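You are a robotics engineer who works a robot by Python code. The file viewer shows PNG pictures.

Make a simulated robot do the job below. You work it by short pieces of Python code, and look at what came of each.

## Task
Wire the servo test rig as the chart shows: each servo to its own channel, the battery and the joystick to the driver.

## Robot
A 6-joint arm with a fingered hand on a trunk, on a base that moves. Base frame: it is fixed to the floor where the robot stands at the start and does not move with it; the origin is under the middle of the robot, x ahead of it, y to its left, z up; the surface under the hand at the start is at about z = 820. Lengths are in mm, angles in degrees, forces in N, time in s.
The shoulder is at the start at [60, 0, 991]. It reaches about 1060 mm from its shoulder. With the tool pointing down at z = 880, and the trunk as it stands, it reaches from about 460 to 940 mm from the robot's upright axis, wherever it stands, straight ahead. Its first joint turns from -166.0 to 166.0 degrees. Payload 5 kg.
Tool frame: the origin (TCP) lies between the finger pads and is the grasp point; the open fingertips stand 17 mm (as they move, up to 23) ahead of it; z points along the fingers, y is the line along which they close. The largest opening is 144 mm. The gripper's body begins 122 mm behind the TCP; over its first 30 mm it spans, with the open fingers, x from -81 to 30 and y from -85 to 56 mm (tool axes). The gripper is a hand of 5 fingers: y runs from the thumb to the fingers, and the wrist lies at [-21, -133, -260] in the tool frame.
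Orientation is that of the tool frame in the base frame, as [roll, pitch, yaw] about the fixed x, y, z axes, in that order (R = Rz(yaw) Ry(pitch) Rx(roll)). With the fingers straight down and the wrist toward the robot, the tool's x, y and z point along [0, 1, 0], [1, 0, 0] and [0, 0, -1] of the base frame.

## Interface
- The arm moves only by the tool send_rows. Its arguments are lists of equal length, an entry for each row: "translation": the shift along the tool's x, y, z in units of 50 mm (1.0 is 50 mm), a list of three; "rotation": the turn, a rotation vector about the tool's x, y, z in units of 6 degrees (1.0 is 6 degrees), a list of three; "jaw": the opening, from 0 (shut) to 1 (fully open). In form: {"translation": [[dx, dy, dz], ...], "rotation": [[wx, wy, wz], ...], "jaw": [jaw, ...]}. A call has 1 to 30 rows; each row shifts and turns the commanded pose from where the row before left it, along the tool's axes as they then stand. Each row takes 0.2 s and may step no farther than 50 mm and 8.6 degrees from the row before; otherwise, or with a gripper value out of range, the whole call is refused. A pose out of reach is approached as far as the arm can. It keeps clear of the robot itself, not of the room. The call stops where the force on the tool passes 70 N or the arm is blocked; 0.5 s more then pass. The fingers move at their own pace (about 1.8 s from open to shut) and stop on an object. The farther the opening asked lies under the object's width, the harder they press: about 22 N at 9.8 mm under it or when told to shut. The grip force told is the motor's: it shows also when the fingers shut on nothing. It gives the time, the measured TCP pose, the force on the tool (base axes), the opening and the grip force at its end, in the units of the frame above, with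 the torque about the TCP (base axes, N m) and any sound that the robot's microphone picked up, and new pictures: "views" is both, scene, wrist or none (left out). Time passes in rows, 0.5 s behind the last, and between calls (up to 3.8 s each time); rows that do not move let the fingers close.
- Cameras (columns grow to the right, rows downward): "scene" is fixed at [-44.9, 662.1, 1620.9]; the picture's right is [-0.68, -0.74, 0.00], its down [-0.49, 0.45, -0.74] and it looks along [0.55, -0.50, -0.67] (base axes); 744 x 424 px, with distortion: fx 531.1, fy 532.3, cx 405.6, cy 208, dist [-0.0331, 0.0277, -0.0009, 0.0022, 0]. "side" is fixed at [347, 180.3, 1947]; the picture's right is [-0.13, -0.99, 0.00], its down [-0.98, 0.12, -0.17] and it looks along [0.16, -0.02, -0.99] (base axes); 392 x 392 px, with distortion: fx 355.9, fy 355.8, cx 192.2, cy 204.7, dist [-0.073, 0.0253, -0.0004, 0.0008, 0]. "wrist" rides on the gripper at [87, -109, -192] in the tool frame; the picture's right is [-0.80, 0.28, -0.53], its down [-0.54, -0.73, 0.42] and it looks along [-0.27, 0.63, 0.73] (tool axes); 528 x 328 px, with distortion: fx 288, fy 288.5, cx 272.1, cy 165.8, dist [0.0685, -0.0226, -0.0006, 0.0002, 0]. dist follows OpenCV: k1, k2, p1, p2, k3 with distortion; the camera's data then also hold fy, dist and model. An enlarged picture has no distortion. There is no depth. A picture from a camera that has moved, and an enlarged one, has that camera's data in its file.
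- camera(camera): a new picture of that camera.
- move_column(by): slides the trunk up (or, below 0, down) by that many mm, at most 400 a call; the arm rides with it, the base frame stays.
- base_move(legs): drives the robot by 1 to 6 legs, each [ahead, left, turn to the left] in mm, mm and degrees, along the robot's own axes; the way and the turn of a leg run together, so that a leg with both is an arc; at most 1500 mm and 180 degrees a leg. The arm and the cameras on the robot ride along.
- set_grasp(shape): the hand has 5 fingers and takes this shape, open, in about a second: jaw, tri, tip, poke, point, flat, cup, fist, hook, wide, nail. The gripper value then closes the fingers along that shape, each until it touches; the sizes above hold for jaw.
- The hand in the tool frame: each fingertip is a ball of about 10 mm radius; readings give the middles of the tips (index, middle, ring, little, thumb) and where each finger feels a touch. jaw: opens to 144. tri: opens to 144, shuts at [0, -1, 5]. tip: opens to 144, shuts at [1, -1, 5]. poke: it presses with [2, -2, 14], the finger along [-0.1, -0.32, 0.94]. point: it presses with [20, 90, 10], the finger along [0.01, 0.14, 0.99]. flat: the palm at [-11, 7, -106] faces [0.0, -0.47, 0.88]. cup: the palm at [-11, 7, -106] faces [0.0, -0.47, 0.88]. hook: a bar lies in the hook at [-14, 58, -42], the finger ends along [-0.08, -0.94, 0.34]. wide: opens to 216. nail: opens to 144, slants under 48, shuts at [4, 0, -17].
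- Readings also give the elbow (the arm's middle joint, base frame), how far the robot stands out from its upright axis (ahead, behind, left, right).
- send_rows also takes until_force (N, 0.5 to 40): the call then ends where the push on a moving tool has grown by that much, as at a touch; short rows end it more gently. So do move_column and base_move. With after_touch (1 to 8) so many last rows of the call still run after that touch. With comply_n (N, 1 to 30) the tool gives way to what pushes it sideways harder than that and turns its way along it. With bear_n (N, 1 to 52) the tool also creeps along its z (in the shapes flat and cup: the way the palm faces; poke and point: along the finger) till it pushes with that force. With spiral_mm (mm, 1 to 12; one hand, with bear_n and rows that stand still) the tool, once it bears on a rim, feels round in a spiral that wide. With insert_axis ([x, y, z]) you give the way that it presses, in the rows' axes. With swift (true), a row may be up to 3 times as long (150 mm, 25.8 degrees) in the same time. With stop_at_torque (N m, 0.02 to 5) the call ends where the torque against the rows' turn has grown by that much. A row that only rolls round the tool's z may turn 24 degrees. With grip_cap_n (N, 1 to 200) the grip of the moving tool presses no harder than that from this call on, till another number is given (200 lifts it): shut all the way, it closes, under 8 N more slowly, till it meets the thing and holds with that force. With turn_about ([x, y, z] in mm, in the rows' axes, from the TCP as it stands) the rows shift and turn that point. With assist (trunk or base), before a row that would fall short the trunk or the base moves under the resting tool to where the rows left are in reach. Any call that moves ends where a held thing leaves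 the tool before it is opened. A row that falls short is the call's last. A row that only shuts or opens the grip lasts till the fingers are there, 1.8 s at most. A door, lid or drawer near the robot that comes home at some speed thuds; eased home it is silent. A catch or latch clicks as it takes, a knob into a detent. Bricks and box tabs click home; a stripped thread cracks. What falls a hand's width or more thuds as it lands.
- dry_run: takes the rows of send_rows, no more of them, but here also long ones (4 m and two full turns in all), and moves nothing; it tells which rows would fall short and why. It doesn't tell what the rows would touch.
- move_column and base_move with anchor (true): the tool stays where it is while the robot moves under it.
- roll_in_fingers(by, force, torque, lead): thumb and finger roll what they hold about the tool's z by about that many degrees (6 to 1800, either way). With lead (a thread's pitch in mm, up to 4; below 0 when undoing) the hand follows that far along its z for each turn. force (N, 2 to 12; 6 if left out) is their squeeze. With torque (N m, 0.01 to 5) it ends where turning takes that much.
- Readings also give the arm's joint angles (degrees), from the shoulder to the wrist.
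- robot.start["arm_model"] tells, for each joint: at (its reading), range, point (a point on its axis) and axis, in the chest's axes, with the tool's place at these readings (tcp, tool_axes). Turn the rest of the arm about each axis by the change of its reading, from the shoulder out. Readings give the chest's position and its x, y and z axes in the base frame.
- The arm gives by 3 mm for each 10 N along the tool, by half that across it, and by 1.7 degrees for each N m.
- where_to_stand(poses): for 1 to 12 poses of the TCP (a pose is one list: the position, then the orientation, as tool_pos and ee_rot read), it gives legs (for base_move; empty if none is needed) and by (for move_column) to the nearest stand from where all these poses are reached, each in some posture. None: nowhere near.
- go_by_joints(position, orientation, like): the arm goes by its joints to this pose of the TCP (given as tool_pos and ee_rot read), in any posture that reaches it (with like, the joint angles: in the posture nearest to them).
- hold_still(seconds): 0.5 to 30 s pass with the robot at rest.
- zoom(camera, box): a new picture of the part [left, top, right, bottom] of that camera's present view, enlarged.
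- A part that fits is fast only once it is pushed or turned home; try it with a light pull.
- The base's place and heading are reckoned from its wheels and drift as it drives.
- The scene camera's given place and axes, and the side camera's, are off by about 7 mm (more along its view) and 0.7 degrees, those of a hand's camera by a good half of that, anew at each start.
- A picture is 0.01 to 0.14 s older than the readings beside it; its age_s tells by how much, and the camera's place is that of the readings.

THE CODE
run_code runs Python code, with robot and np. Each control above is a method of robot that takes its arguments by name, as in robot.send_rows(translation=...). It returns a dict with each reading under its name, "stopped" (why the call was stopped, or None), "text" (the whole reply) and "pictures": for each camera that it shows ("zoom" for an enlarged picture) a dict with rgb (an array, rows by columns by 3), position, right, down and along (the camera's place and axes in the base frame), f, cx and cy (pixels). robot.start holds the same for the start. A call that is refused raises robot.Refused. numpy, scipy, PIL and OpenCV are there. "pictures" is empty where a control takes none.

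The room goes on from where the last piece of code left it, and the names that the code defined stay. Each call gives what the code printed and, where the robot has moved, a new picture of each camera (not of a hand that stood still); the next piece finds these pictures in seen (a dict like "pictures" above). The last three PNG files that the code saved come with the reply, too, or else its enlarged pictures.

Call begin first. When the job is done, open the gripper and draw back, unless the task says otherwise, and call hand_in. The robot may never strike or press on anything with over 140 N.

Request:
begin()

```text
The code runs in /workdir/runs/start0.
time_s: 0.0
tool_pos: [457.5, -174.2, 1118.9]
ee_rot: [180.0, 0.0, 90.0]
contact_force: [-1.1, 0.3, 0.3]
moment: [-0.02, 0.01, 0.03]
width: 143.7
gripper_force: 0.1
shape: jaw
fingertips: [[9.2, 80.9, 5.4], [-15.3, 81.7, 6.6], [-38.7, 83.0, 0.2], [-61.2, 80.2, -25.9], [0.0, -82.9, 2.3]]
joint angles: [36.8, -19.4, 0.0, 109.2, 4.2, 72.2, -63.1]
elbow: [-3.1, 48.2, 1338.3]
trunk travel left (down, up): [-400.0, 190.0]
robot x, y, heading: [-2.8, -0.5, -0.0]
stands out: [565.0, 319.0, 319.0, 319.0]
chest position: [-0.2, 0.3, 990.5]
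chest axes: [[1.0, 0.0, -0.0002], [0.0, 1.0, -0.0001], [0.0002, 0.0001, 1.0]]
at 0 s; pictures: scene, wrist, side
```

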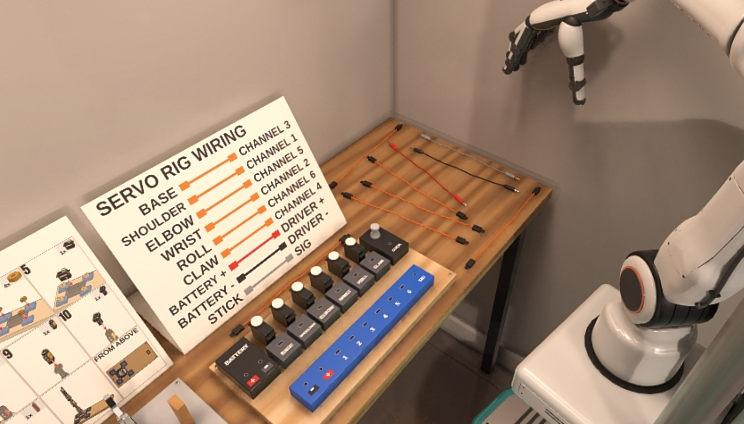

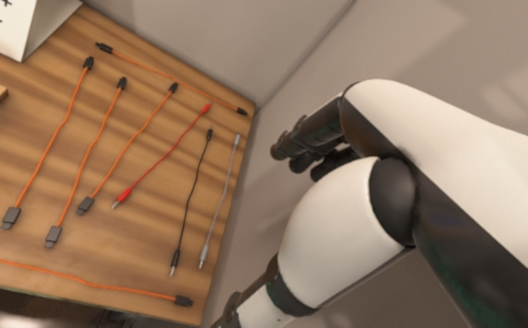

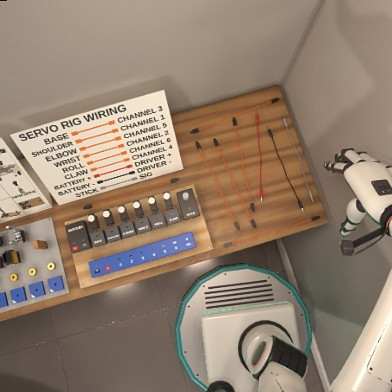

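```python
import json
print({k:(v if k not in('pictures','text') else None) for k,v in robot.start.items()})
from PIL import Image
def save(p,name): Image.fromarray(p['rgb']).save(name)
z1=robot.zoom(camera='scene',box=[80,90,360,360]); save(z1['pictures']['zoom'],'a.png')
z2=robot.zoom(camera='scene',box=[200,210,470,424]); save(z2['pictures']['zoom'],'b.png')
z3=robot.zoom(camera='scene',box=[320,100,570,290]); save(z3['pictures']['zoom'],'c.png')
print({k:v for k,v in z1['pictures']['zoom'].items() if k!='rgb'}, z1['pictures']['zoom']['rgb'].shape)
print(z1['text'])
```

```text
{'stopped': None, 'text': None, 'time_s': 0.0, 'tool_pos': [457.5, -174.2, 1118.9], 'ee_rot': [180.0, 0.0, 90.0], 'contact_force': [-1.1, 0.3, 0.3], 'moment': [-0.02, 0.01, 0.03], 'width': 143.7, 'gripper_force': 0.1, 'shape': 'jaw', 'fingertips': [[9.2, 80.9, 5.4], [-15.3, 81.7, 6.6], [-38.7, 83.0, 0.2], [-61.2, 80.2, -25.9], [0.0, -82.9, 2.3]], 'joint angles': [36.8, -19.4, 0.0, 109.2, 4.2, 72.2, -63.1], 'elbow': [-3.1, 48.2, 1338.3], 'trunk travel left (down, up)': [-400.0, 190.0], 'robot x, y, heading': [-2.8, -0.5, -0.0], 'stands out': [565.0, 319.0, 319.0, 319.0], 'chest position': [-0.2, 0.3, 990.5], 'chest axes': [[1.0, 0.0, -0.0002], [0.0, 1.0, -0.0001], [0.0002, 0.0001, 1.0]], 'pictures': None, 'arm_model': {'at': [36.81, -19.37, 0.0, 109.17, 4.21, 72.22, -63.09], 'range': [[-164.0, 164.0], [-84.0, 118.0], [0.0, 0.0], [2.0, 147.0], [-164.0, 164.0], [-164.0, 164.0], [-172.0, 172.0]], 'point': [[59.8, -0.1, -171.4], [59.8, -0.1, 0.3], [31.6, 21.0, 100.4], [-4.6, 48.1, 346.9], [100.4, -30.5, 386.5], [323.7, -197.7, 387.5], [365.9, -197.7, 331.6]], 'axis': [[0.0002, 0.0001, -1.0], [0.5992, 0.8006, 0.0002], [0.0, 0.0, 0.0], [0.5992, 0.8006, 0.0002], [0.8006, -0.5992, 0.0035], [0.9177, 0.3918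, 0.0655], [0.602, 0.0001, -0.7985]], 'slides': [False, False, False, False, False, False, False], 'tcp': [457.1, -176.4, 127.4], 'tool_axes': [[0.0, 1.0, 0.0001], [1.0, 0.0, 0.0002], [0.0002, 0.0001, -1.0]]}}
{'position': array([ -44.9,  662.1, 1620.9]), 'right': array([-0.6768, -0.7362,  0.    ]), 'down': array([-0.4928,  0.453 , -0.7429]), 'along': array([ 0.5469, -0.5028, -0.6694]), 'f': 824.6, 'cx': 645.1, 'cy': 184.5, 'age_s': 0.113} (423, 744, 3)
1.55 times; it has an f, cx and cy of its own
at 0 s; pictures: a.png, b.png, c.png
```

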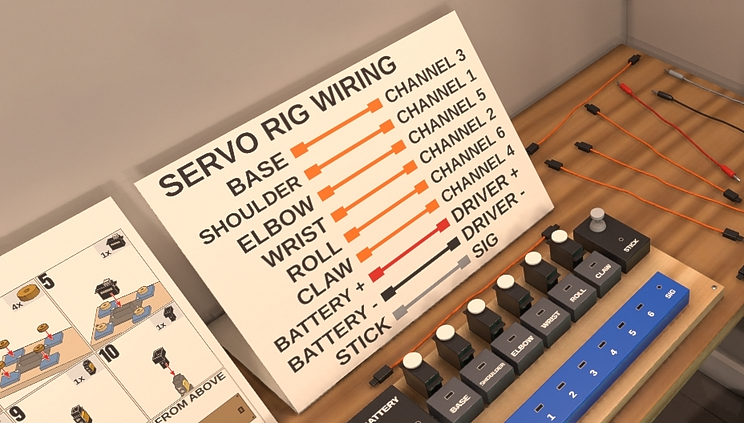

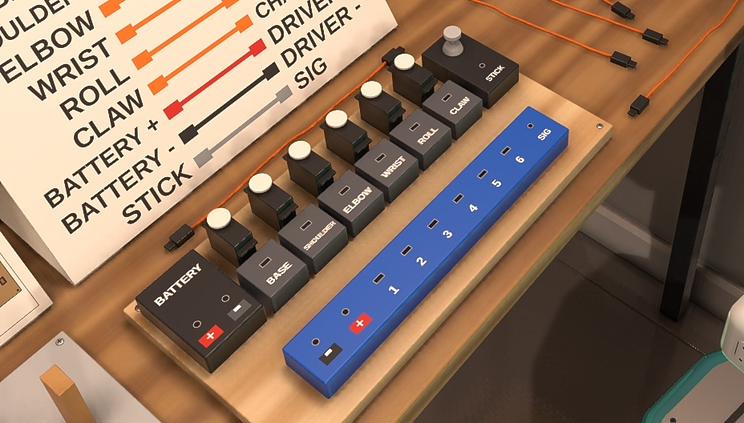

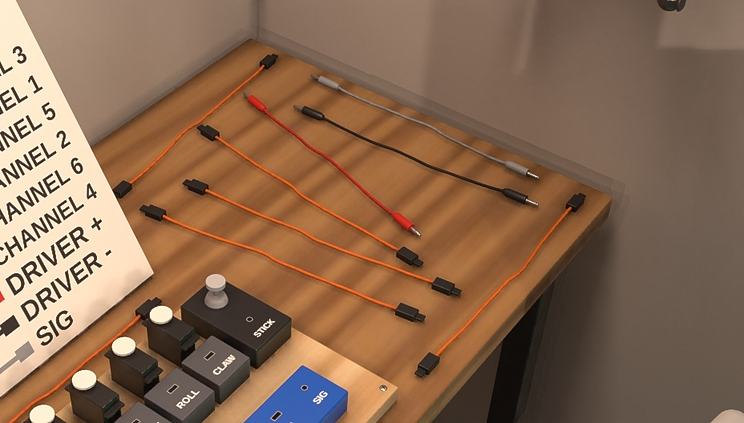

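```python
def zoom(cam,box,name=None):
    z=robot.zoom(camera=cam,box=box); p=z['pictures']['zoom']
    if name: save(p,name)
    return p
zoom('side',[50,150,230,300],'a.png')
zoom('side',[170,70,340,260],'b.png')
zoom('wrist',[0,150,240,328],'c.png')
```

```text
at 0 s; pictures: a.png, b.png, c.png
```

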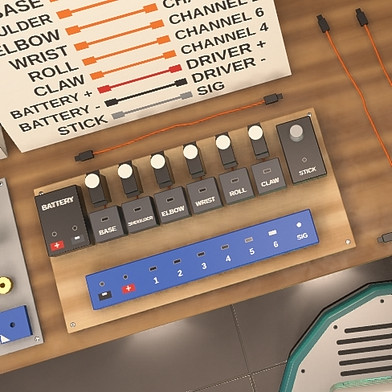

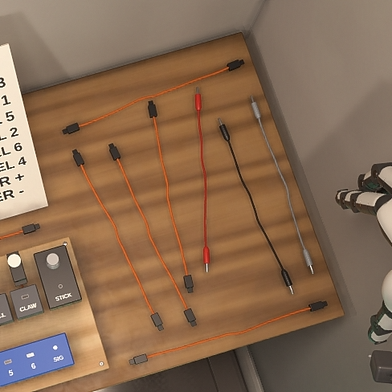

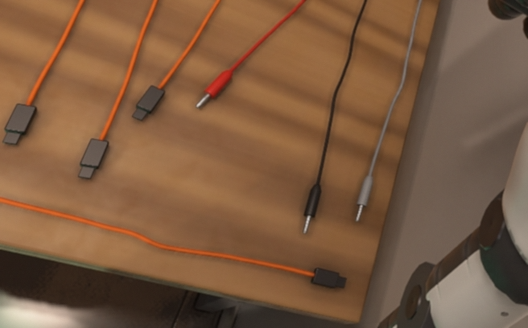

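```python
import cv2
from scipy.spatial.transform import Rotation as Rot
for k,p in robot.start['pictures'].items(): print(k,{a:b for a,b in p.items() if a!='rgb'})
def ray(p,u,v):
    fx=p['f']; fy=p.get('fy',fx)
    if 'dist' in p and p['dist'] is not None:
        K=np.array([[fx,0,p['cx']],[0,fy,p['cy']],[0,0,1.]])
        x,y=cv2.undistortPoints(np.array([[[u,v]]],float),K,np.array(p['dist'],float))[0,0]
    else: x,y=(u-p['cx'])/fx,(v-p['cy'])/fy
    d=np.array(p['right'])*x+np.array(p['down'])*y+np.array(p['along'])
    return np.array(p['position'],float),d/np.linalg.norm(d)
def onz(p,u,v,z):
    o,d=ray(p,u,v); return o+d*(z-o[2])/d[2]
def proj(p,P):
    P=np.atleast_2d(np.array(P,float))-np.array(p['position'])
    X=np.stack([P@np.array(p['right']),P@np.array(p['down']),P@np.array(p['along'])],1)
    fx=p['f']; fy=p.get('fy',fx)
    K=np.array([[fx,0,p['cx']],[0,fy,p['cy']],[0,0,1.]])
    d=np.array(p['dist'],float) if p.get('dist') is not None else np.zeros(5)
    return cv2.projectPoints(X,np.zeros(3),np.zeros(3),K,d)[0][:,0]
def tri(obs):
    A=np.zeros((3,3));b=np.zeros(3);R=[]
    for p,u,v in obs:
        o,d=ray(p,u,v);M=np.eye(3)-np.outer(d,d);A+=M;b+=M@o;R.append((o,M))
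    X=np.linalg.solve(A,b)
    return X,[round(float(np.linalg.norm(M@(X-o))),2) for o,M in R]
np.set_printoptions(precision=2,suppress=True,linewidth=160)
sA=zoom('scene',[225,320,349,400],'a.png')
sB=zoom('scene',[325,230,449,310],'b.png')
sC=zoom('scene',[275,270,399,350],'c.png')
```

```text
scene {'position': array([ -44.9,  662.1, 1620.9]), 'right': array([-0.6768, -0.7362,  0.    ]), 'down': array([-0.4928,  0.453 , -0.7429]), 'along': array([ 0.5469, -0.5028, -0.6694]), 'f': 531.1, 'cx': 405.6, 'cy': 208.0, 'fy': 532.3, 'dist': array([-0.0331,  0.0277, -0.0009,  0.0022,  0.    ]), 'model': 'radial', 'age_s': 0.113}
wrist {'position': array([ 348.5,  -88.2, 1309.3]), 'right': array([ 0.285 , -0.7962,  0.5338]), 'down': array([-0.7256, -0.5431, -0.4227]), 'along': array([ 0.6264, -0.2668, -0.7325]), 'f': 288.0, 'cx': 272.1, 'cy': 165.8, 'fy': 288.5, 'dist': array([ 0.0685, -0.0226, -0.0006,  0.0002,  0.    ]), 'model': 'radial', 'age_s': 0.106}
side {'position': array([ 347. ,  180.3, 1947. ]), 'right': array([-0.1255, -0.9921,  0.    ]), 'down': array([-0.9783,  0.1237, -0.166 ]), 'along': array([ 0.1647, -0.0208, -0.9861]), 'f': 355.9, 'cx': 192.2, 'cy': 204.7, 'fy': 355.8, 'dist': array([-0.073 ,  0.0253, -0.0004,  0.0008,  0.    ]), 'model': 'radial', 'age_s': 0.113}
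at 0 s; pictures: a.png, b.png, c.png
```

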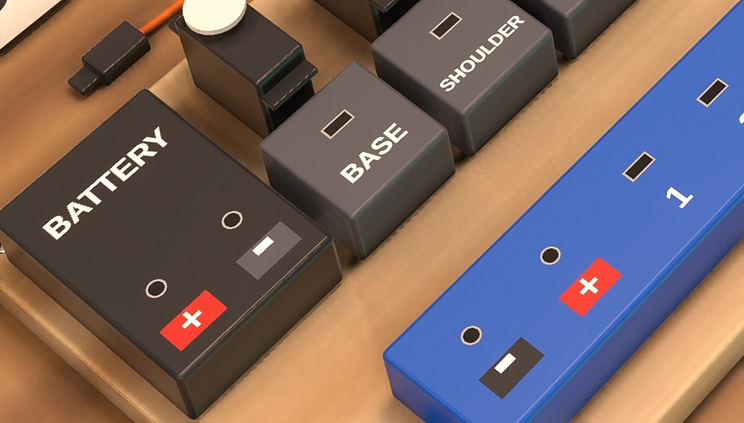

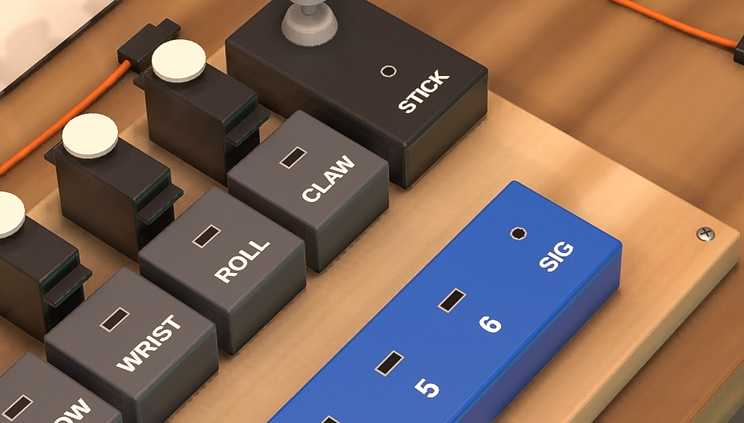

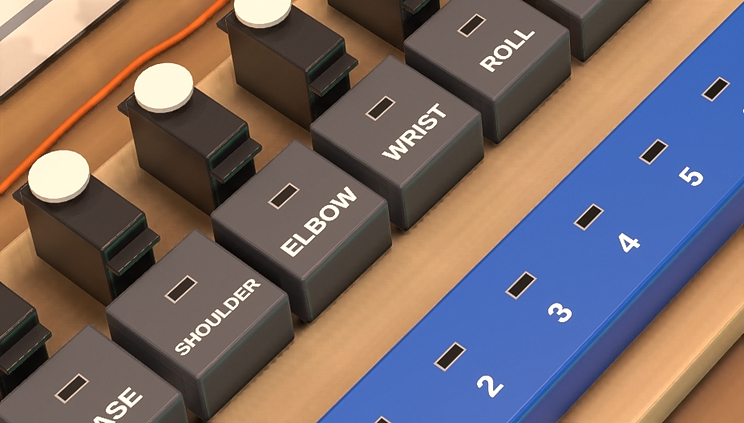

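```python
dA=zoom('side',[62,205,132,275+10],'a.png')
dB=zoom('side',[140,185,210,255+10],'b.png')
dC=zoom('side',[100,195,170,265+10],'c.png')
print(dA['rgb'].shape,dA['f'])
```

```text
(392, 392, 3) 1718.1
at 0 s; pictures: a.png, b.png, c.png
```

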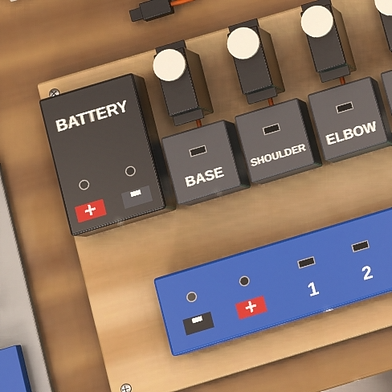

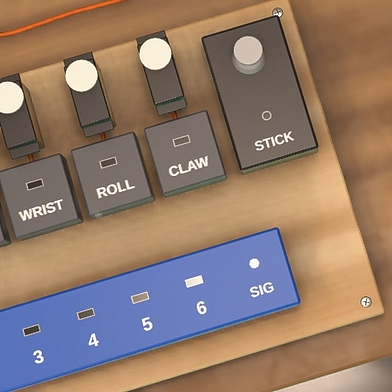

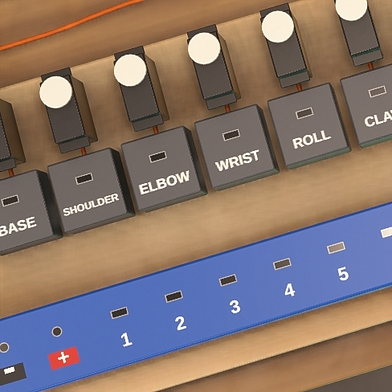

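```python
obs={
'B+':[(sA,156,288),(dA,84,185)],
'B-':[(sA,232,220),(dA,130.5,171)],
'BASE':[(sA,337,124),(dA,198,151)],
'SHOULDER':[(sA,446,26),(dA,271,129)],
'ELBOW':[(sC,284,196),(dA,345,107.5)],
'WRIST':[(sC,380,108),(dB,35,185)],
'ROLL':[(sB,206,236),(dB,108,163)],
'CLAW':[(sB,293,157),(dB,181,141)],
'STICK':[(sB,388.5,71),(dB,266.5,115.5)],
'D-':[(sA,471,335.5),(dA,191.5,297)],
'D+':[(sA,550,255.5),(dA,244.5,281)],
'1':[(sA,639,167),(dA,306,262.5)],
'2':[(sA,712,93),(dA,360,246)],
'3':[(sC,521,285),(dB,31.5,330.5)],
'4':[(sC,589,217),(dB,86,314)],
'5':[(sB,389,363),(dB,140,297.5)],
'6':[(sB,451.5,300),(dB,194,281)],
'SIG':[(sB,518,233),(dB,254,263.5)],
}
S0={}
for k,o in obs.items():
    X,e=tri(o); S0[k]=X; print(k,X,e)
sc=robot.start['pictures']['scene']; sd=robot.start['pictures']['side']; wr=robot.start['pictures']['wrist']
print('screw',tri([(sB,705,234),(dB,365.5,302)]))
print('gray tip',tri([(sc,519,178),(sd,304,188)]))
for nm,(u,v) in dict(c1=(276,84),c2=(327,224),c3=(2,318),chL=(52,211),chR=(185,169),chTL=(11,134),chTR=(164,91)).items(): print(nm,onz(sd,u,v,820))
```

```text
B+ [460.91 541.25 848.04] [5.76, 5.76]
B- [466.22 511.35 847.33] [5.79, 5.79]
BASE [473.75 467.58 847.41] [5.99, 5.99]
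SHOULDER [481.94 419.82 847.28] [5.86, 5.86]
ELBOW [490.11 371.65 847.14] [6.24, 6.24]
WRIST [498.16 323.98 847.42] [6.56, 6.56]
ROLL [506.43 276.25 847.57] [6.61, 6.61]
CLAW [514.75 228.34 847.53] [6.64, 6.64]
STICK [524.63 172.13 846.66] [6.87, 6.87]
D- [382.27 478.73 847.31] [5.63, 5.63]
D+ [388.19 444.79 847.18] [5.79, 5.79]
1 [394.86 405.08 847.11] [5.75, 5.75]
2 [401.05 370.27 846.79] [5.92, 5.92]
3 [406.82 335.15 847.19] [6.14, 6.14]
4 [412.9  300.14 846.76] [6.24, 6.24]
5 [419.08 265.34 846.88] [6.43, 6.43]
6 [425.21 230.37 846.68] [6.52, 6.52]
SIG [431.64 191.58 846.84] [6.8, 6.8]
screw (array([400.45, 123.57, 819.75]), [7.29, 7.29])
gray tip (array([ 535.05, -230.53,  794.18]), [16.83, 16.83])
c1 [ 917.6  -182.81  820.  ]
c2 [ 418.42 -265.16  820.  ]
c3 [253.19 792.1  820.  ]
chL [571.64 609.84 820.  ]
chR [655.62 165.04 820.  ]
chTL [853.96 736.79 820.  ]
chTR [938.75 202.86 820.  ]
at 0 s; pictures: none, as the robot has not moved
```

```python
import time,datetime
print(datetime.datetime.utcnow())
def still(jaw,n=1,**k):
    return robot.send_rows(translation=[[0,0,0]]*n,rotation=[[0,0,0]]*n,jaw=[jaw]*n,**k)
r=robot.set_grasp(shape='tip'); print(r['text'])
r=still(0.1,2); print(r['fingertips'],r['width'])
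zoom('scene',[470,0,660,120],'a.png')
r=robot.set_grasp(shape='nail'); print(r['fingertips'],r['width'])
for j in (0.33,0.2,0.1):
    r=still(j,2); print(j,r['fingertips'],r['width'])
zoom('scene',[470,0,660,120],'b.png')
zoom('side',[300,130,392,260],'c.png')
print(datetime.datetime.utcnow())
```

```text
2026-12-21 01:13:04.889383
time_s: 0.9
tool_pos: [457.3, -174.2, 1119.1]
ee_rot: [180.0, 0.0, 89.9]
contact_force: [-0.4, -1.6, 0.5]
moment: [0.01, 0.04, 0.02]
width: 140.0
gripper_force: 0.0
shape: tip
fingertips: [[1.1, 76.6, 6.5], [-13.2, -4.8, -61.0], [-36.0, -9.5, -73.9], [-51.7, -14.0, -79.0], [0.0, -82.9, 2.3]]
joint angles: [36.8, -19.4, 0.0, 109.2, 4.2, 72.2, -63.0]
elbow: [-5.3, 49.8, 1339.2]
trunk travel left (down, up): [-400.0, 190.0]
robot x, y, heading: [-2.8, -0.5, -0.0]
stands out: [547.0, 319.0, 319.0, 319.0]
chest position: [-0.2, 0.3, 990.5]
chest axes: [[1.0, 0.0, -0.0002], [0.0, 1.0, -0.0001], [0.0002, 0.0001, 1.0]]
[[1.5, 14.4, 5.1], [-11.6, -5.0, -68.3], [-36.0, -10.8, -79.9], [-52.3, -11.6, -89.0], [-0.5, -15.9, 3.5]] 14.9
[[0.4, 79.2, 3.5], [-11.8, -5.0, -66.7], [-35.0, -10.2, -78.4], [-52.3, -11.4, -87.9], [0.4, -82.4, 2.9]] 142.5
0.33 [[2.2, 34.7, -16.2], [-11.8, -5.0, -66.7], [-35.0, -10.2, -78.4], [-52.3, -11.4, -87.9], [3.1, -35.0, -17.6]] 49.0
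0.2 [[3.0, 24.8, -16.6], [-12.0, -6.5, -66.9], [-34.8, -10.4, -78.6], [-52.3, -11.4, -87.9], [2.8, -25.1, -18.0]] 28.2
0.1 [[4.7, 18.1, -16.1], [-12.0, -6.5, -66.9], [-34.8, -10.4, -78.6], [-52.3, -11.4, -87.9], [3.5, -18.8, -17.7]] 14.7
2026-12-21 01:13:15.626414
at 10 s; pictures: scene, wrist, side, a.png, b.png, c.png
```

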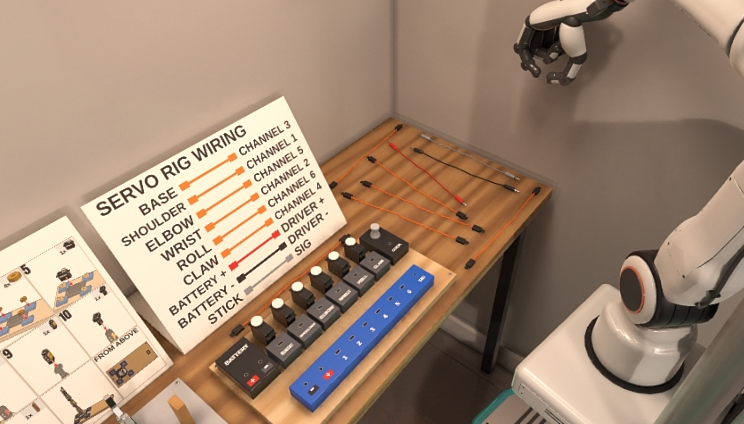

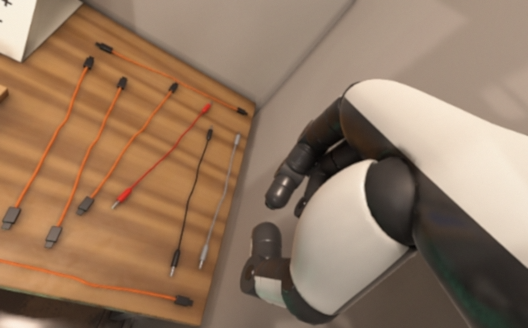

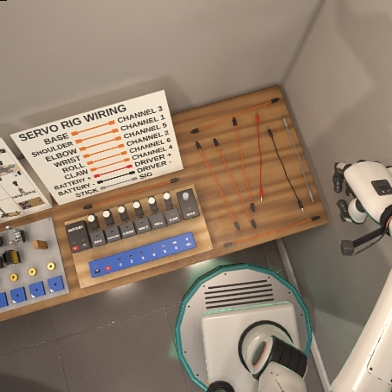

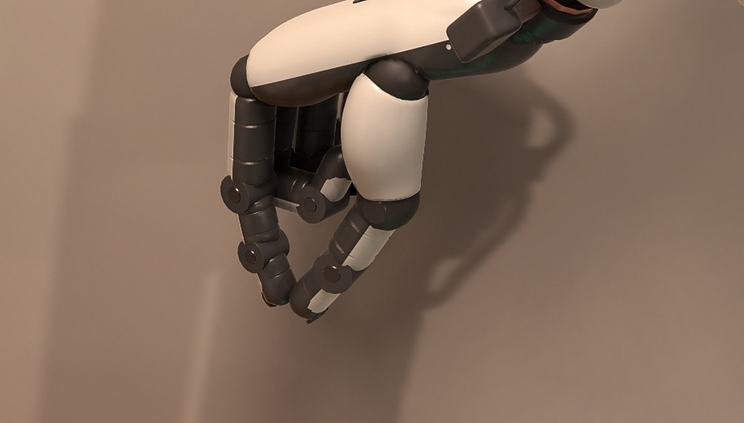

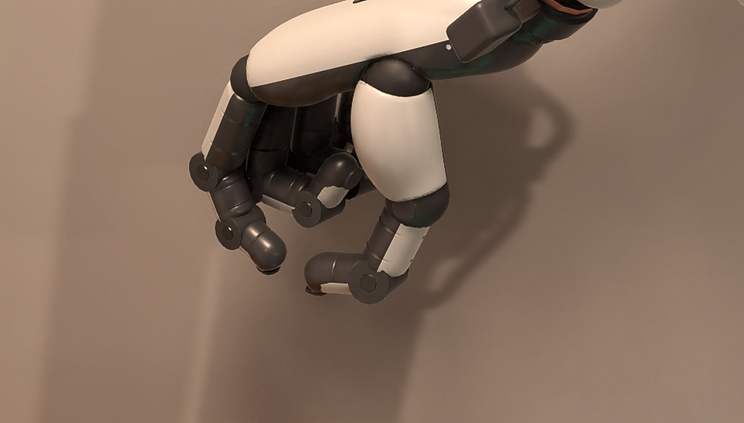

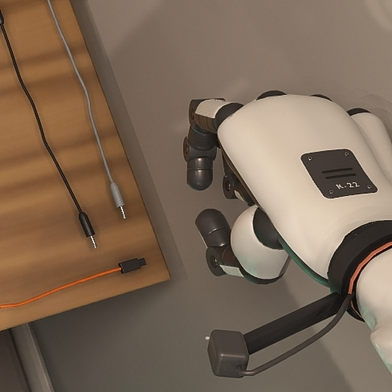

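```python
src=r'''
import numpy as np, cv2
from PIL import Image
from scipy.spatial.transform import Rotation as Rot, Slerp
from scipy.optimize import least_squares
def RM(rpy): return Rot.from_euler('xyz',rpy,degrees=True).as_matrix()
def RPY(R): return Rot.from_matrix(R).as_euler('xyz',degrees=True)
def RV(v): return Rot.from_rotvec(np.array(v,float),degrees=True).as_matrix()
def rv(R): return Rot.from_matrix(R).as_rotvec(degrees=True)
def unit(v): v=np.array(v,float); return v/np.linalg.norm(v)
'''
exec(src)
AM=robot.start['arm_model']
AP=np.array(AM['point']);AX=np.array(AM['axis']);AT=np.array(AM['at']);RNG=np.array(AM['range'])
T0p=np.array(AM['tcp']);T0R=np.array(AM['tool_axes']).T
def fk(q):
    R=np.eye(3);t=np.zeros(3);pts=[]
    for i in range(7):
        pts.append(R@AP[i]+t)
        if i==2: continue
        Ri=RV(unit(AX[i])*(q[i]-AT[i]))
        t=t+R@(AP[i]-Ri@AP[i]);R=R@Ri
    return R@T0p+t,R@T0R,np.array(pts)
ST={'r':r,'jaw':0.1}
def upd(r):
    ST['r']=r; return r
def pose():
    r=ST['r']; return np.array(r['tool_pos']),RM(r['ee_rot'])
def chest():
    r=ST['r']; return np.array(r['chest position']),np.array(r['chest axes']).T
IDX=[0,1,3,4,5,6]
def ik(p,R,q0,ch=None):
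    cp,cR=ch if ch is not None else chest()
    pl=cR.T@(np.array(p)-cp);Rl=cR.T@R
    def f(x):
        q=np.zeros(7);q[IDX]=x;a,B,_=fk(q)
        return np.r_[a-pl,3*rv(B.T@Rl)]
    x0=np.clip(np.array(q0,float)[IDX],RNG[IDX,0]+1e-3,RNG[IDX,1]-1e-3)
    s=least_squares(f,x0,bounds=(RNG[IDX,0],RNG[IDX,1]),xtol=1e-5,ftol=1e-6)
    q=np.zeros(7);q[IDX]=s.x
    return q,np.linalg.norm(s.fun)
p,R=pose();print(ik(p,R,r['joint angles']))
cs=zoom('scene',[0,60,400,424],'a.png')
ds=zoom('side',[0,60,260,320],'b.png')
cw=zoom('scene',[300,0,744,424],'c.png')
```

```text
(array([ 36.47, -19.47,   0.  , 109.12,   4.  ,  72.23, -62.67]), np.float64(8.849329732922739e-13))
at 10 s; pictures: a.png, b.png, c.png
```

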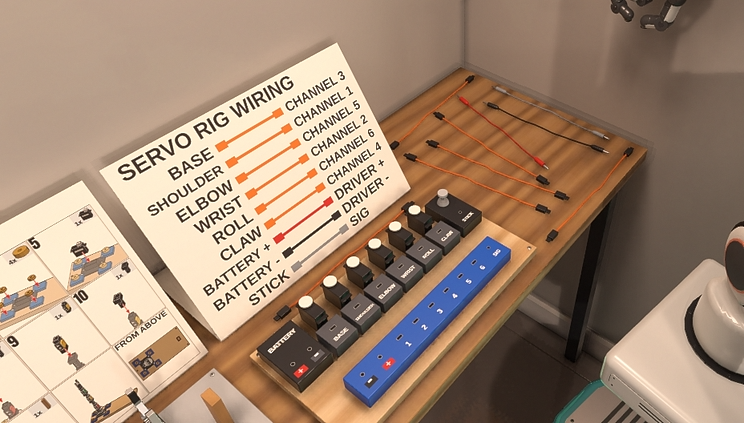

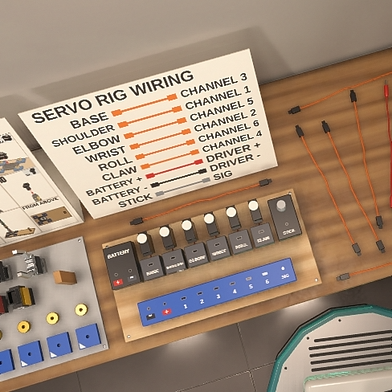

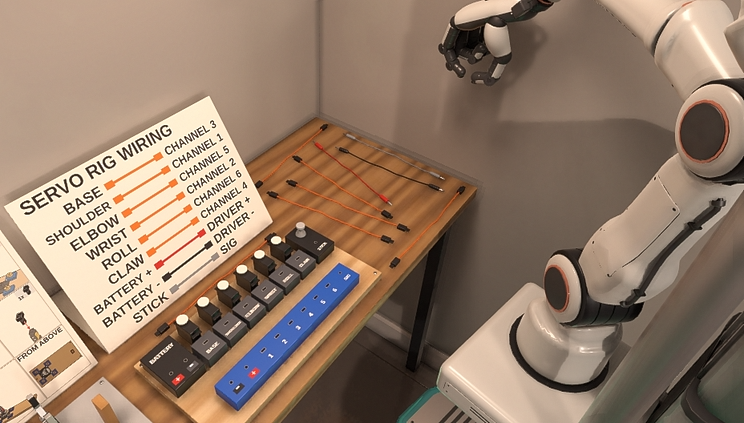

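```python
Uv=unit(S0['SIG']-S0['D-']); Uv[2]=0; Uv=unit(Uv); Vv=np.array([-Uv[1],Uv[0],0]); Zv=np.array([0,0,1.])
O0=S0['D-']*np.array([1,1,0])
def uvz(P): P=np.array(P)-O0; return np.array([P@Uv,P@Vv,P@Zv])
print(Uv,Vv,np.degrees(np.arctan2(Vv[1],Vv[0])))
for nm,a,b in [('chTL',(100,166),(19,112)),('chTR',(336,42),(249,49)),('chBR',(411,189),(280,165)),('chBL',(221,341),(92,219))]:
    X,e=tri([(cs,*a),(ds,*b)]);print(nm,X,uvz(X),e)
for nm,a,b in [('tabFR',(553,188),(327,224)),('tabBR',(393,118),(276,84))]:
    X,e=tri([(sc,*a),(sd,*b)]);print(nm,X,uvz(X),e)
for k in S0: print(k,uvz(S0[k]))
for a in [(420,394),(350,478)]: pass
print('front edge',[uvz(onz(sd,u,v,808)) for u,v in [(2,318),(190,263),(327,224)]])
print('robot',uvz([0,0,0]))
print('shelf', onz(sd,205,318,800),onz(sd,277,301,800))
```

```text
[ 0.17 -0.99  0.  ] [0.99 0.17 0.  ] 9.753803860264178
chTL [ 742.64  616.17 1078.25] [ -74.4   378.44 1078.25] [5.58, 5.58]
chTR [ 813.05  202.12 1073.56] [ 345.59  377.69 1073.56] [5.9, 5.9]
chBR [669.28 170.99 800.29] [351.91 230.72 800.29] [8.36, 8.36]
chBL [592.94 596.41 812.08] [-80.29 227.56 812.08] [4.76, 4.76]
tabFR [ 426.94 -263.85  807.41] [739.41 -81.78 807.41] [9.79, 9.79]
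tabBR [ 929.73 -188.03  799.44] [749.87 426.58 799.44] [2.19, 2.19]
B+ [-48.3   88.09 848.04]
B- [-17.92  88.26 847.33]
BASE [ 26.48  88.26 847.41]
SHOULDER [ 74.94  88.24 847.28]
ELBOW [123.8   88.14 847.14]
WRIST [172.15  87.99 847.42]
ROLL [220.59  88.06 847.57]
CLAW [269.21  88.14 847.53]
STICK [326.29  88.35 846.66]
D- [  0.     0.   847.31]
D+ [ 34.45   0.08 847.18]
1 [ 74.72  -0.07 847.11]
2 [110.07   0.13 846.79]
3 [145.67  -0.13 847.19]
4 [181.2   -0.07 846.76]
5 [216.54   0.12 846.88]
6 [252.04   0.24 846.68]
SIG [291.36  -0.   846.84]
front edge [array([-337.3 ,  -74.01,  808.  ]), array([282.77, -78.89, 808.  ]), array([744.06, -90.46, 808.  ])]
robot [ 407.05 -457.85    0.  ]
shelf [177.31 161.57 800.  ] [199.41 -70.4  800.  ]
at 10 s; pictures: none, as the robot has not moved
```

```python
RB=np.stack([Uv,Vv,Zv],1)   # rig frame -> base
def W(u,v,z): return O0+u*Uv+v*Vv+z*Zv
def mkrows(p0,R0,wps,lin=30,ang=6):
    T=[];Ro=[];poses=[]
    for p1,R1 in wps:
        p1=np.array(p1,float);w=rv(R0.T@R1)
        n=max(1,int(np.ceil(max(np.linalg.norm(p1-p0)/lin,np.linalg.norm(w)/ang)-1e-6)))
        R=R0
        for i in range(n):
            T.append((R.T@(p1-p0)/n/50).tolist());Ro.append((w/n/6).tolist());R=R@RV(w/n)
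            poses.append((p0+(p1-p0)*(i+1)/n,R))
        p0,R0=p1,R1
    return T,Ro,poses
def show(r=None):
    r=r or ST['r']
    print('t',r['time_s'],'uvz',uvz(r['tool_pos']),'rpy',r['ee_rot'],'F',r['contact_force'],'w',r['width'],'g',r['gripper_force'],'q',r['joint angles'],'STOP' if r['stopped'] else '',r['stopped'] or '')
def path(wps,jaw=None,lin=30,ang=6,quiet=False,**kw):
    if jaw is not None: ST['jaw']=jaw
    p0,R0=pose();T,Ro,_=mkrows(p0,R0,wps,lin,ang)
    for i in range(0,len(T),30):
        r=upd(robot.send_rows(translation=T[i:i+30],rotation=Ro[i:i+30],jaw=[ST['jaw']]*len(T[i:i+30]),**kw))
        if r['stopped']: break
    if not quiet or r['stopped']: show(r)
    return r
def goto(p,R=None,**kw):
    return path([(p,pose()[1] if R is None else R)],**kw)
def hold(jaw=None,n=1,**k):
    if jaw is not None: ST['jaw']=jaw
    return upd(still(ST['jaw'],n,**k))
upd(robot.set_grasp(shape='tip')); hold(0.1)
Rs=RM([180,0,90])
r=goto([450,150,1080],Rs)
print(r['text'])
```

```text
t 15.4 uvz [ 471.89  -11.59 1094.9 ] rpy [180.0, 0.1, 89.9] F [-1.1, -0.3, -1.2] w 16.4 g 0.0 q [2.2, -31.4, 0.0, 121.1, -15.4, 62.5, -19.5]  
time_s: 15.4
tool_pos: [450.8, 11.7, 1094.9]
ee_rot: [180.0, 0.1, 89.9]
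contact_force: [-1.1, -0.3, -1.2]
moment: [0.02, 0.01, 0.02]
width: 16.4
gripper_force: 0.0
shape: tip
fingertips: [[0.8, 16.4, 5.5], [-11.9, -4.7, -66.5], [-35.2, -9.7, -78.5], [-52.3, -12.2, -87.2], [-1.3, -19.0, 3.9]]
joint angles: [2.2, -31.4, 0.0, 121.1, -15.4, 62.5, -19.5]
elbow: [-90.5, 7.7, 1313.2]
out of reach, approached as far as the arm can: row 7 (row 7: the arm would meet the robot's body; short by 21.0 mm and 0.0 degrees)
joints allow a turn about the tool's z of: [0.0, -110.0]
trunk travel left (down, up): [-400.0, 190.0]
robot x, y, heading: [-2.8, -0.5, -0.0]
stands out: [512.0, 319.0, 319.0, 319.0]
chest position: [-0.4, 0.6, 990.5]
chest axes: [[1.0, 0.0, 0.0], [0.0, 1.0, -0.0004], [0.0, 0.0004, 1.0]]
at 15 s; pictures: scene, wrist, side
```

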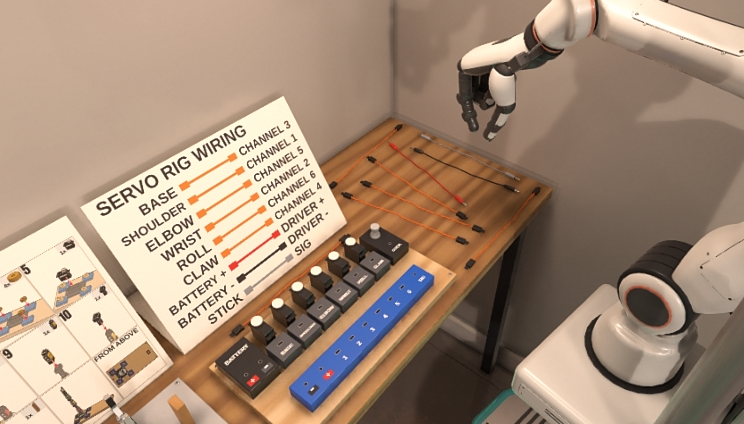

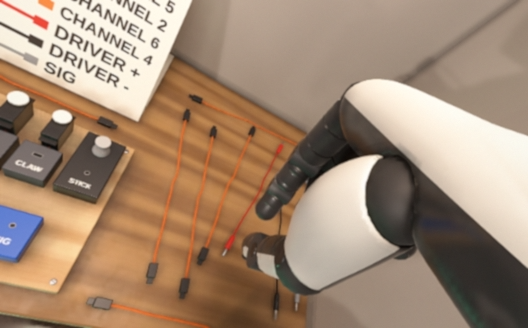

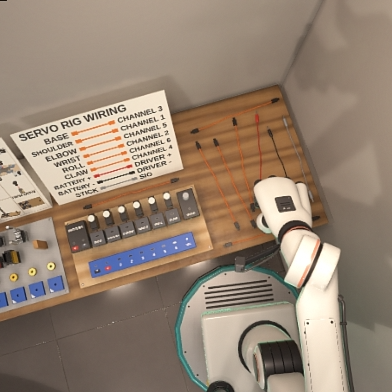

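```python
def short(r): return [l for l in r['text'].split('\n') if 'out of reach' in l or 'short' in l]
def path(wps,jaw=None,lin=30,ang=6,quiet=False,**kw):
    if jaw is not None: ST['jaw']=jaw
    p0,R0=pose();T,Ro,_=mkrows(p0,R0,wps,lin,ang)
    for i in range(0,len(T),30):
        r=upd(robot.send_rows(translation=T[i:i+30],rotation=Ro[i:i+30],jaw=[ST['jaw']]*len(T[i:i+30]),**kw))
        if short(r): r['stopped']=(r['stopped'] or '')+' '.join(short(r))
        if r['stopped']: break
    if not quiet or r['stopped']: show(r)
    return r
def dry(wps,lin=150,ang=25):
    p0,R0=pose();T,Ro,_=mkrows(p0,R0,wps,lin,ang)
    d=robot.dry_run(translation=T,rotation=Ro,jaw=[ST['jaw']]*len(T)); return d['text']
P1=np.array([600,120,1100.])
yv=unit(P1+np.array([0,0,50])-sc['position'])
xv=unit(np.cross(yv,[0,0,-1.])); zv=np.cross(xv,yv); R1=np.stack([xv,yv,zv],1)
print(RPY(R1),ik(P1,R1,ST['r']['joint angles']))
print(dry([([560,60,1100],Rs),(P1,R1)]))
```

```text
[-150.8     0.     49.95] (array([-10.2 ,  16.53,   0.  ,  68.68, -41.11, 109.2 ,  14.87]), np.float64(5.526802013878543e-13))
every row is in reach
fingertips at the last pose, as now bent (base frame): [[612.0, 111.0, 1088.0], [616.0, 91.0, 1161.0], [602.0, 72.0, 1174.0], [593.0, 58.0, 1182.0], [588.0, 130.0, 1106.0]]
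at 15 s; pictures: scene, wrist, side
```

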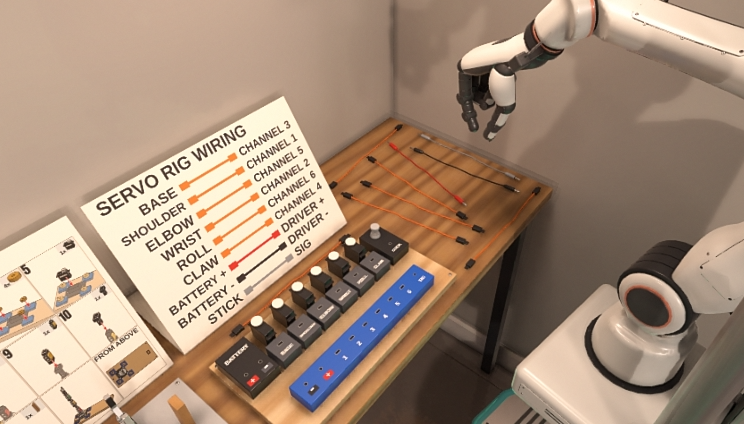

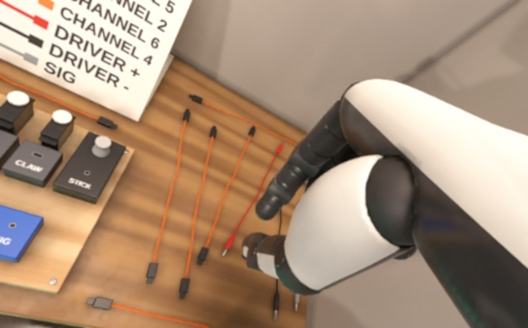

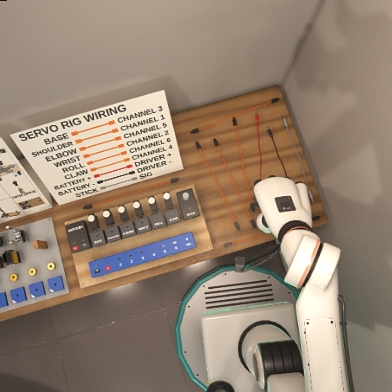

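```python
path([([560,60,1100],Rs),(P1,R1)])
def zat(cam,P,half,name=None):
    c=robot.camera(camera=cam)['pictures'][cam]
    H,Wd=c['rgb'].shape[:2]
    u,v=proj(c,P)[0]; d=(np.array(P)-c['position'])@c['along']
    hh=max(half*c['f']/d,H/12); hw=hh*Wd/H
    u=np.clip(u,hw,Wd-hw);v=np.clip(v,hh,H-hh)
    return zoom(cam,[float(u-hw),float(v-hh),float(u+hw),float(v+hh)],name)
def gridimg(pz,org,ax1,ax2,r1,r2,name,step=20,up=1.5):
    im=cv2.resize(pz['rgb'],None,fx=up,fy=up,interpolation=cv2.INTER_CUBIC).copy()
    ov=im.copy()
    for a in np.arange(r1[0],r1[1]+1,step):
        q=(proj(pz,[org+a*ax1+r2[0]*ax2,org+a*ax1+r2[1]*ax2])+.5)*up-.5
        cv2.line(ov,tuple(map(int,q[0])),tuple(map(int,q[1])),(0,255,0) if a==0 else (0,200,255),1); cv2.putText(im,str(int(a)),tuple(map(int,q[1])),0,0.4,(255,255,0),1);cv2.putText(ov,str(int(a)),tuple(map(int,q[1])),0,0.4,(255,255,0),1)
    for b in np.arange(r2[0],r2[1]+1,step):
        q=(proj(pz,[org+r1[0]*ax1+b*ax2,org+r1[1]*ax1+b*ax2])+.5)*up-.5
        cv2.line(ov,tuple(map(int,q[0])),tuple(map(int,q[1])),(0,255,0) if b==0 else (0,200,255),1); cv2.putText(im,str(int(b)),tuple(map(int,q[1])),0,0.4,(255,255,0),1);cv2.putText(ov,str(int(b)),tuple(map(int,q[1])),0,0.4,(255,255,0),1)
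    Image.fromarray(cv2.addWeighted(im,0.6,ov,0.4,0)).save(name)
p,R=pose()
hz=zat('scene',p+R@np.array([-10,0,-70]),110)
gridimg(hz,p,R[:,0],R[:,2],(-100,100),(-160,20),'a.png')
hs=zat('side',p+R@np.array([0,-20,-70]),130,'b.png')
```

```text
t 18.5 uvz [ 392.75  157.26 1099.6 ] rpy [-150.8, -0.2, 49.8] F [0.6, -0.3, -0.4] w 16.6 g 0.1 q [-9.9, 16.4, 0.0, 68.6, -40.9, 109.1, 14.7]
at 18 s; pictures: scene, wrist, side, a.png, b.png
```

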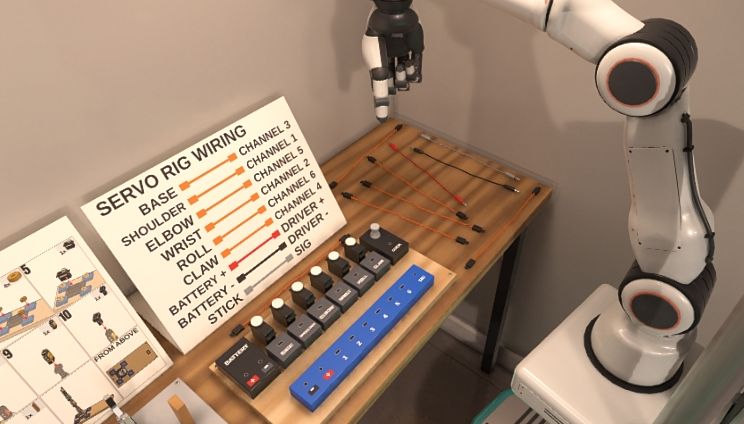

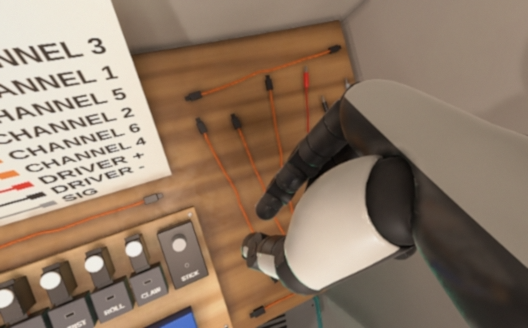

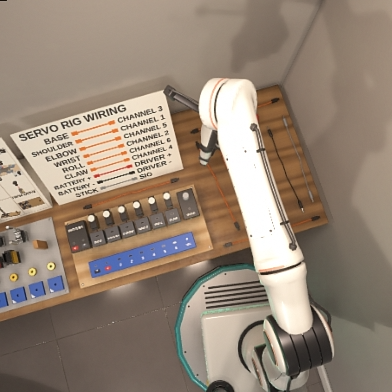

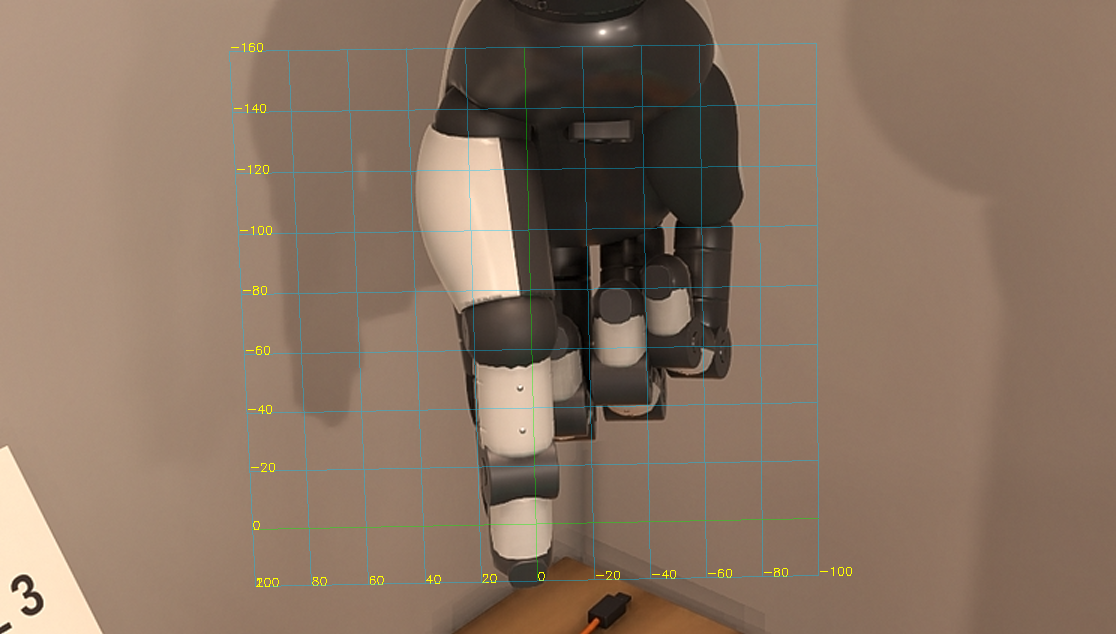

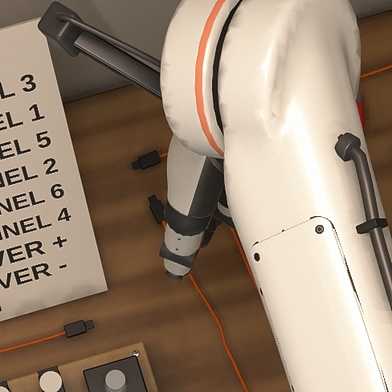

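```python
def safe(wps,**kw):
    t=dry(wps)
    if not t.startswith('every row is in reach'): print('NOT RUN:',t); return None
    return path(wps,**kw)
R2=RV([0,0,10])@Rs
r=safe([([560,50,1060],R2),([540,-30,920],R2)])
w1=robot.camera(camera='wrist')['pictures']['wrist'];save(w1,'a.png')
```

```text
t 22.3 uvz [529.25  66.52 922.  ] rpy [179.9, 0.1, 100.3] F [0.3, -0.7, -0.2] w 16.6 g 0.1 q [12.3, -9.5, 0.0, 128.3, 19.5, 33.9, -52.2]
at 22 s; pictures: scene, wrist, side, a.png
```

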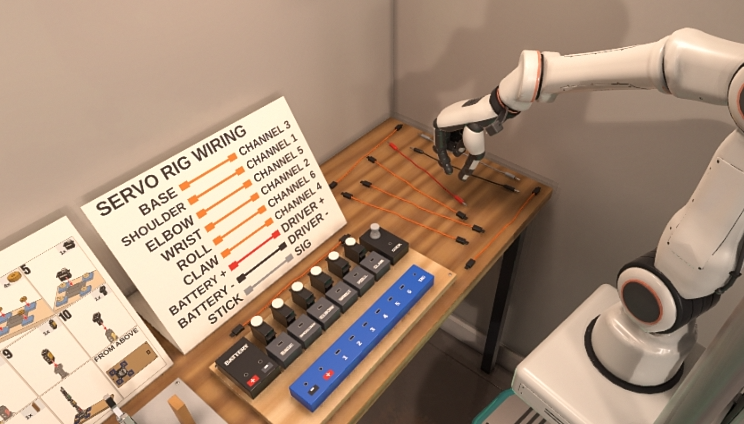

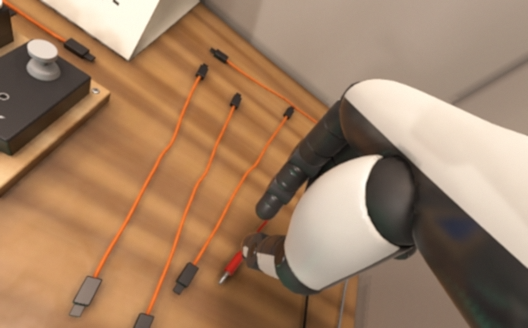

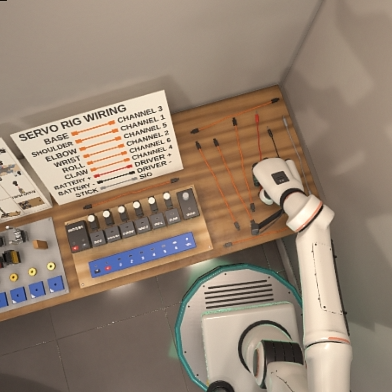

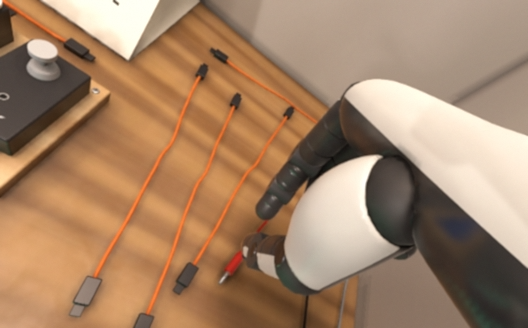

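```python
pa=zoom('wrist',[165,245,253,300],'a.png')
pb=zoom('wrist',[40,268,128,323],'b.png')
pc=zoom('scene',[400,185,524,255],'c.png')
print(pa['f'],pa['position'],pc['f'])
```

```text
1745.2 [ 414.3   34.6 1114.1] 3185.2
at 22 s; pictures: a.png, b.png, c.png
```

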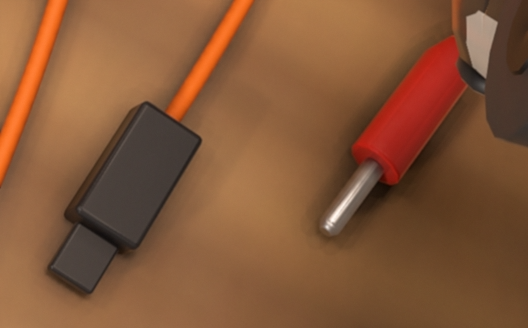

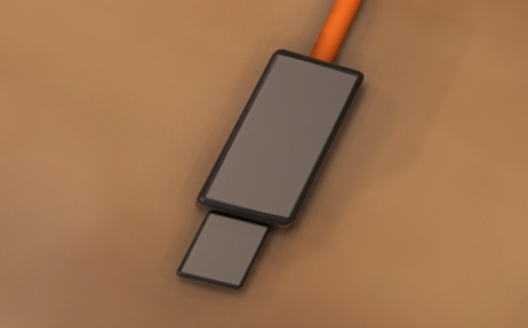

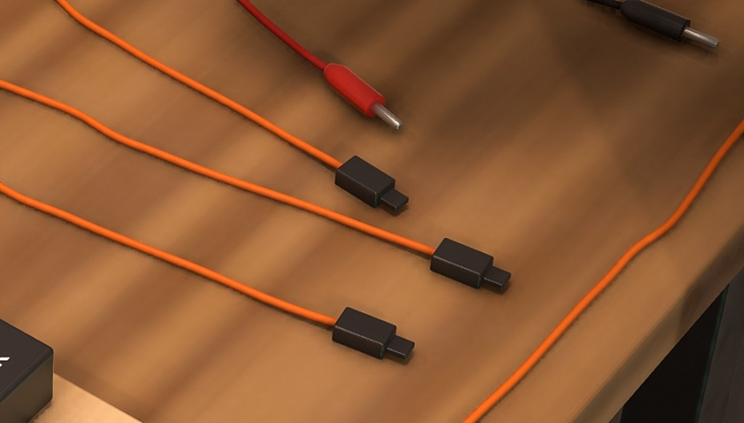

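```python
ROUND={'B+','B-','STICK','D-','D+','SIG'}
def rect(p,C,a1,a2,half=(14,14),res=0.1):
    xs=np.arange(-half[0],half[0]+1e-6,res);ys=np.arange(-half[1],half[1]+1e-6,res)
    X,Y=np.meshgrid(xs,ys);P=np.array(C)+X.reshape(-1,1)*a1+Y.reshape(-1,1)*a2
    Q=P-np.array(p['position']);x=Q@p['right'];y=Q@p['down'];z=Q@p['along'];x=x/z;y=y/z
    if p.get('dist') is not None:
        k1,k2,p1,p2,k3=p['dist'];r2=x*x+y*y;s=1+k1*r2+k2*r2*r2
        x,y=x*s+2*p1*x*y+p2*(r2+2*x*x),y*s+p1*(r2+2*y*y)+2*p2*x*y
    mu=(x*p['f']+p['cx']).reshape(X.shape).astype('f4');mv=(y*p.get('fy',p['f'])+p['cy']).reshape(X.shape).astype('f4')
    return cv2.remap(p['rgb'],mu,mv,cv2.INTER_CUBIC)
r=safe([([520,0,1030],R2),([470,280,1020],RV([0,0,20])@Rs)])
ims=[]
for k in ['D+','2','5','ELBOW','ROLL','STICK']:
    z=zat('wrist',S0[k],10); ims.append(rect(z,S0[k],Uv,-Vv))
Image.fromarray(np.vstack([np.hstack(ims[:3]),np.hstack(ims[3:])])).save('a.png')
```

```text
t 26.3 uvz [ 212.4    54.33 1022.2 ] rpy [-179.7, 0.0, 109.9] F [0.6, 0.1, 0.6] w 16.6 g 0.0 q [-35.8, -13.3, 0.0, 117.3, -27.0, 48.1, 11.2]
at 26 s; pictures: scene, wrist, side, a.png
```

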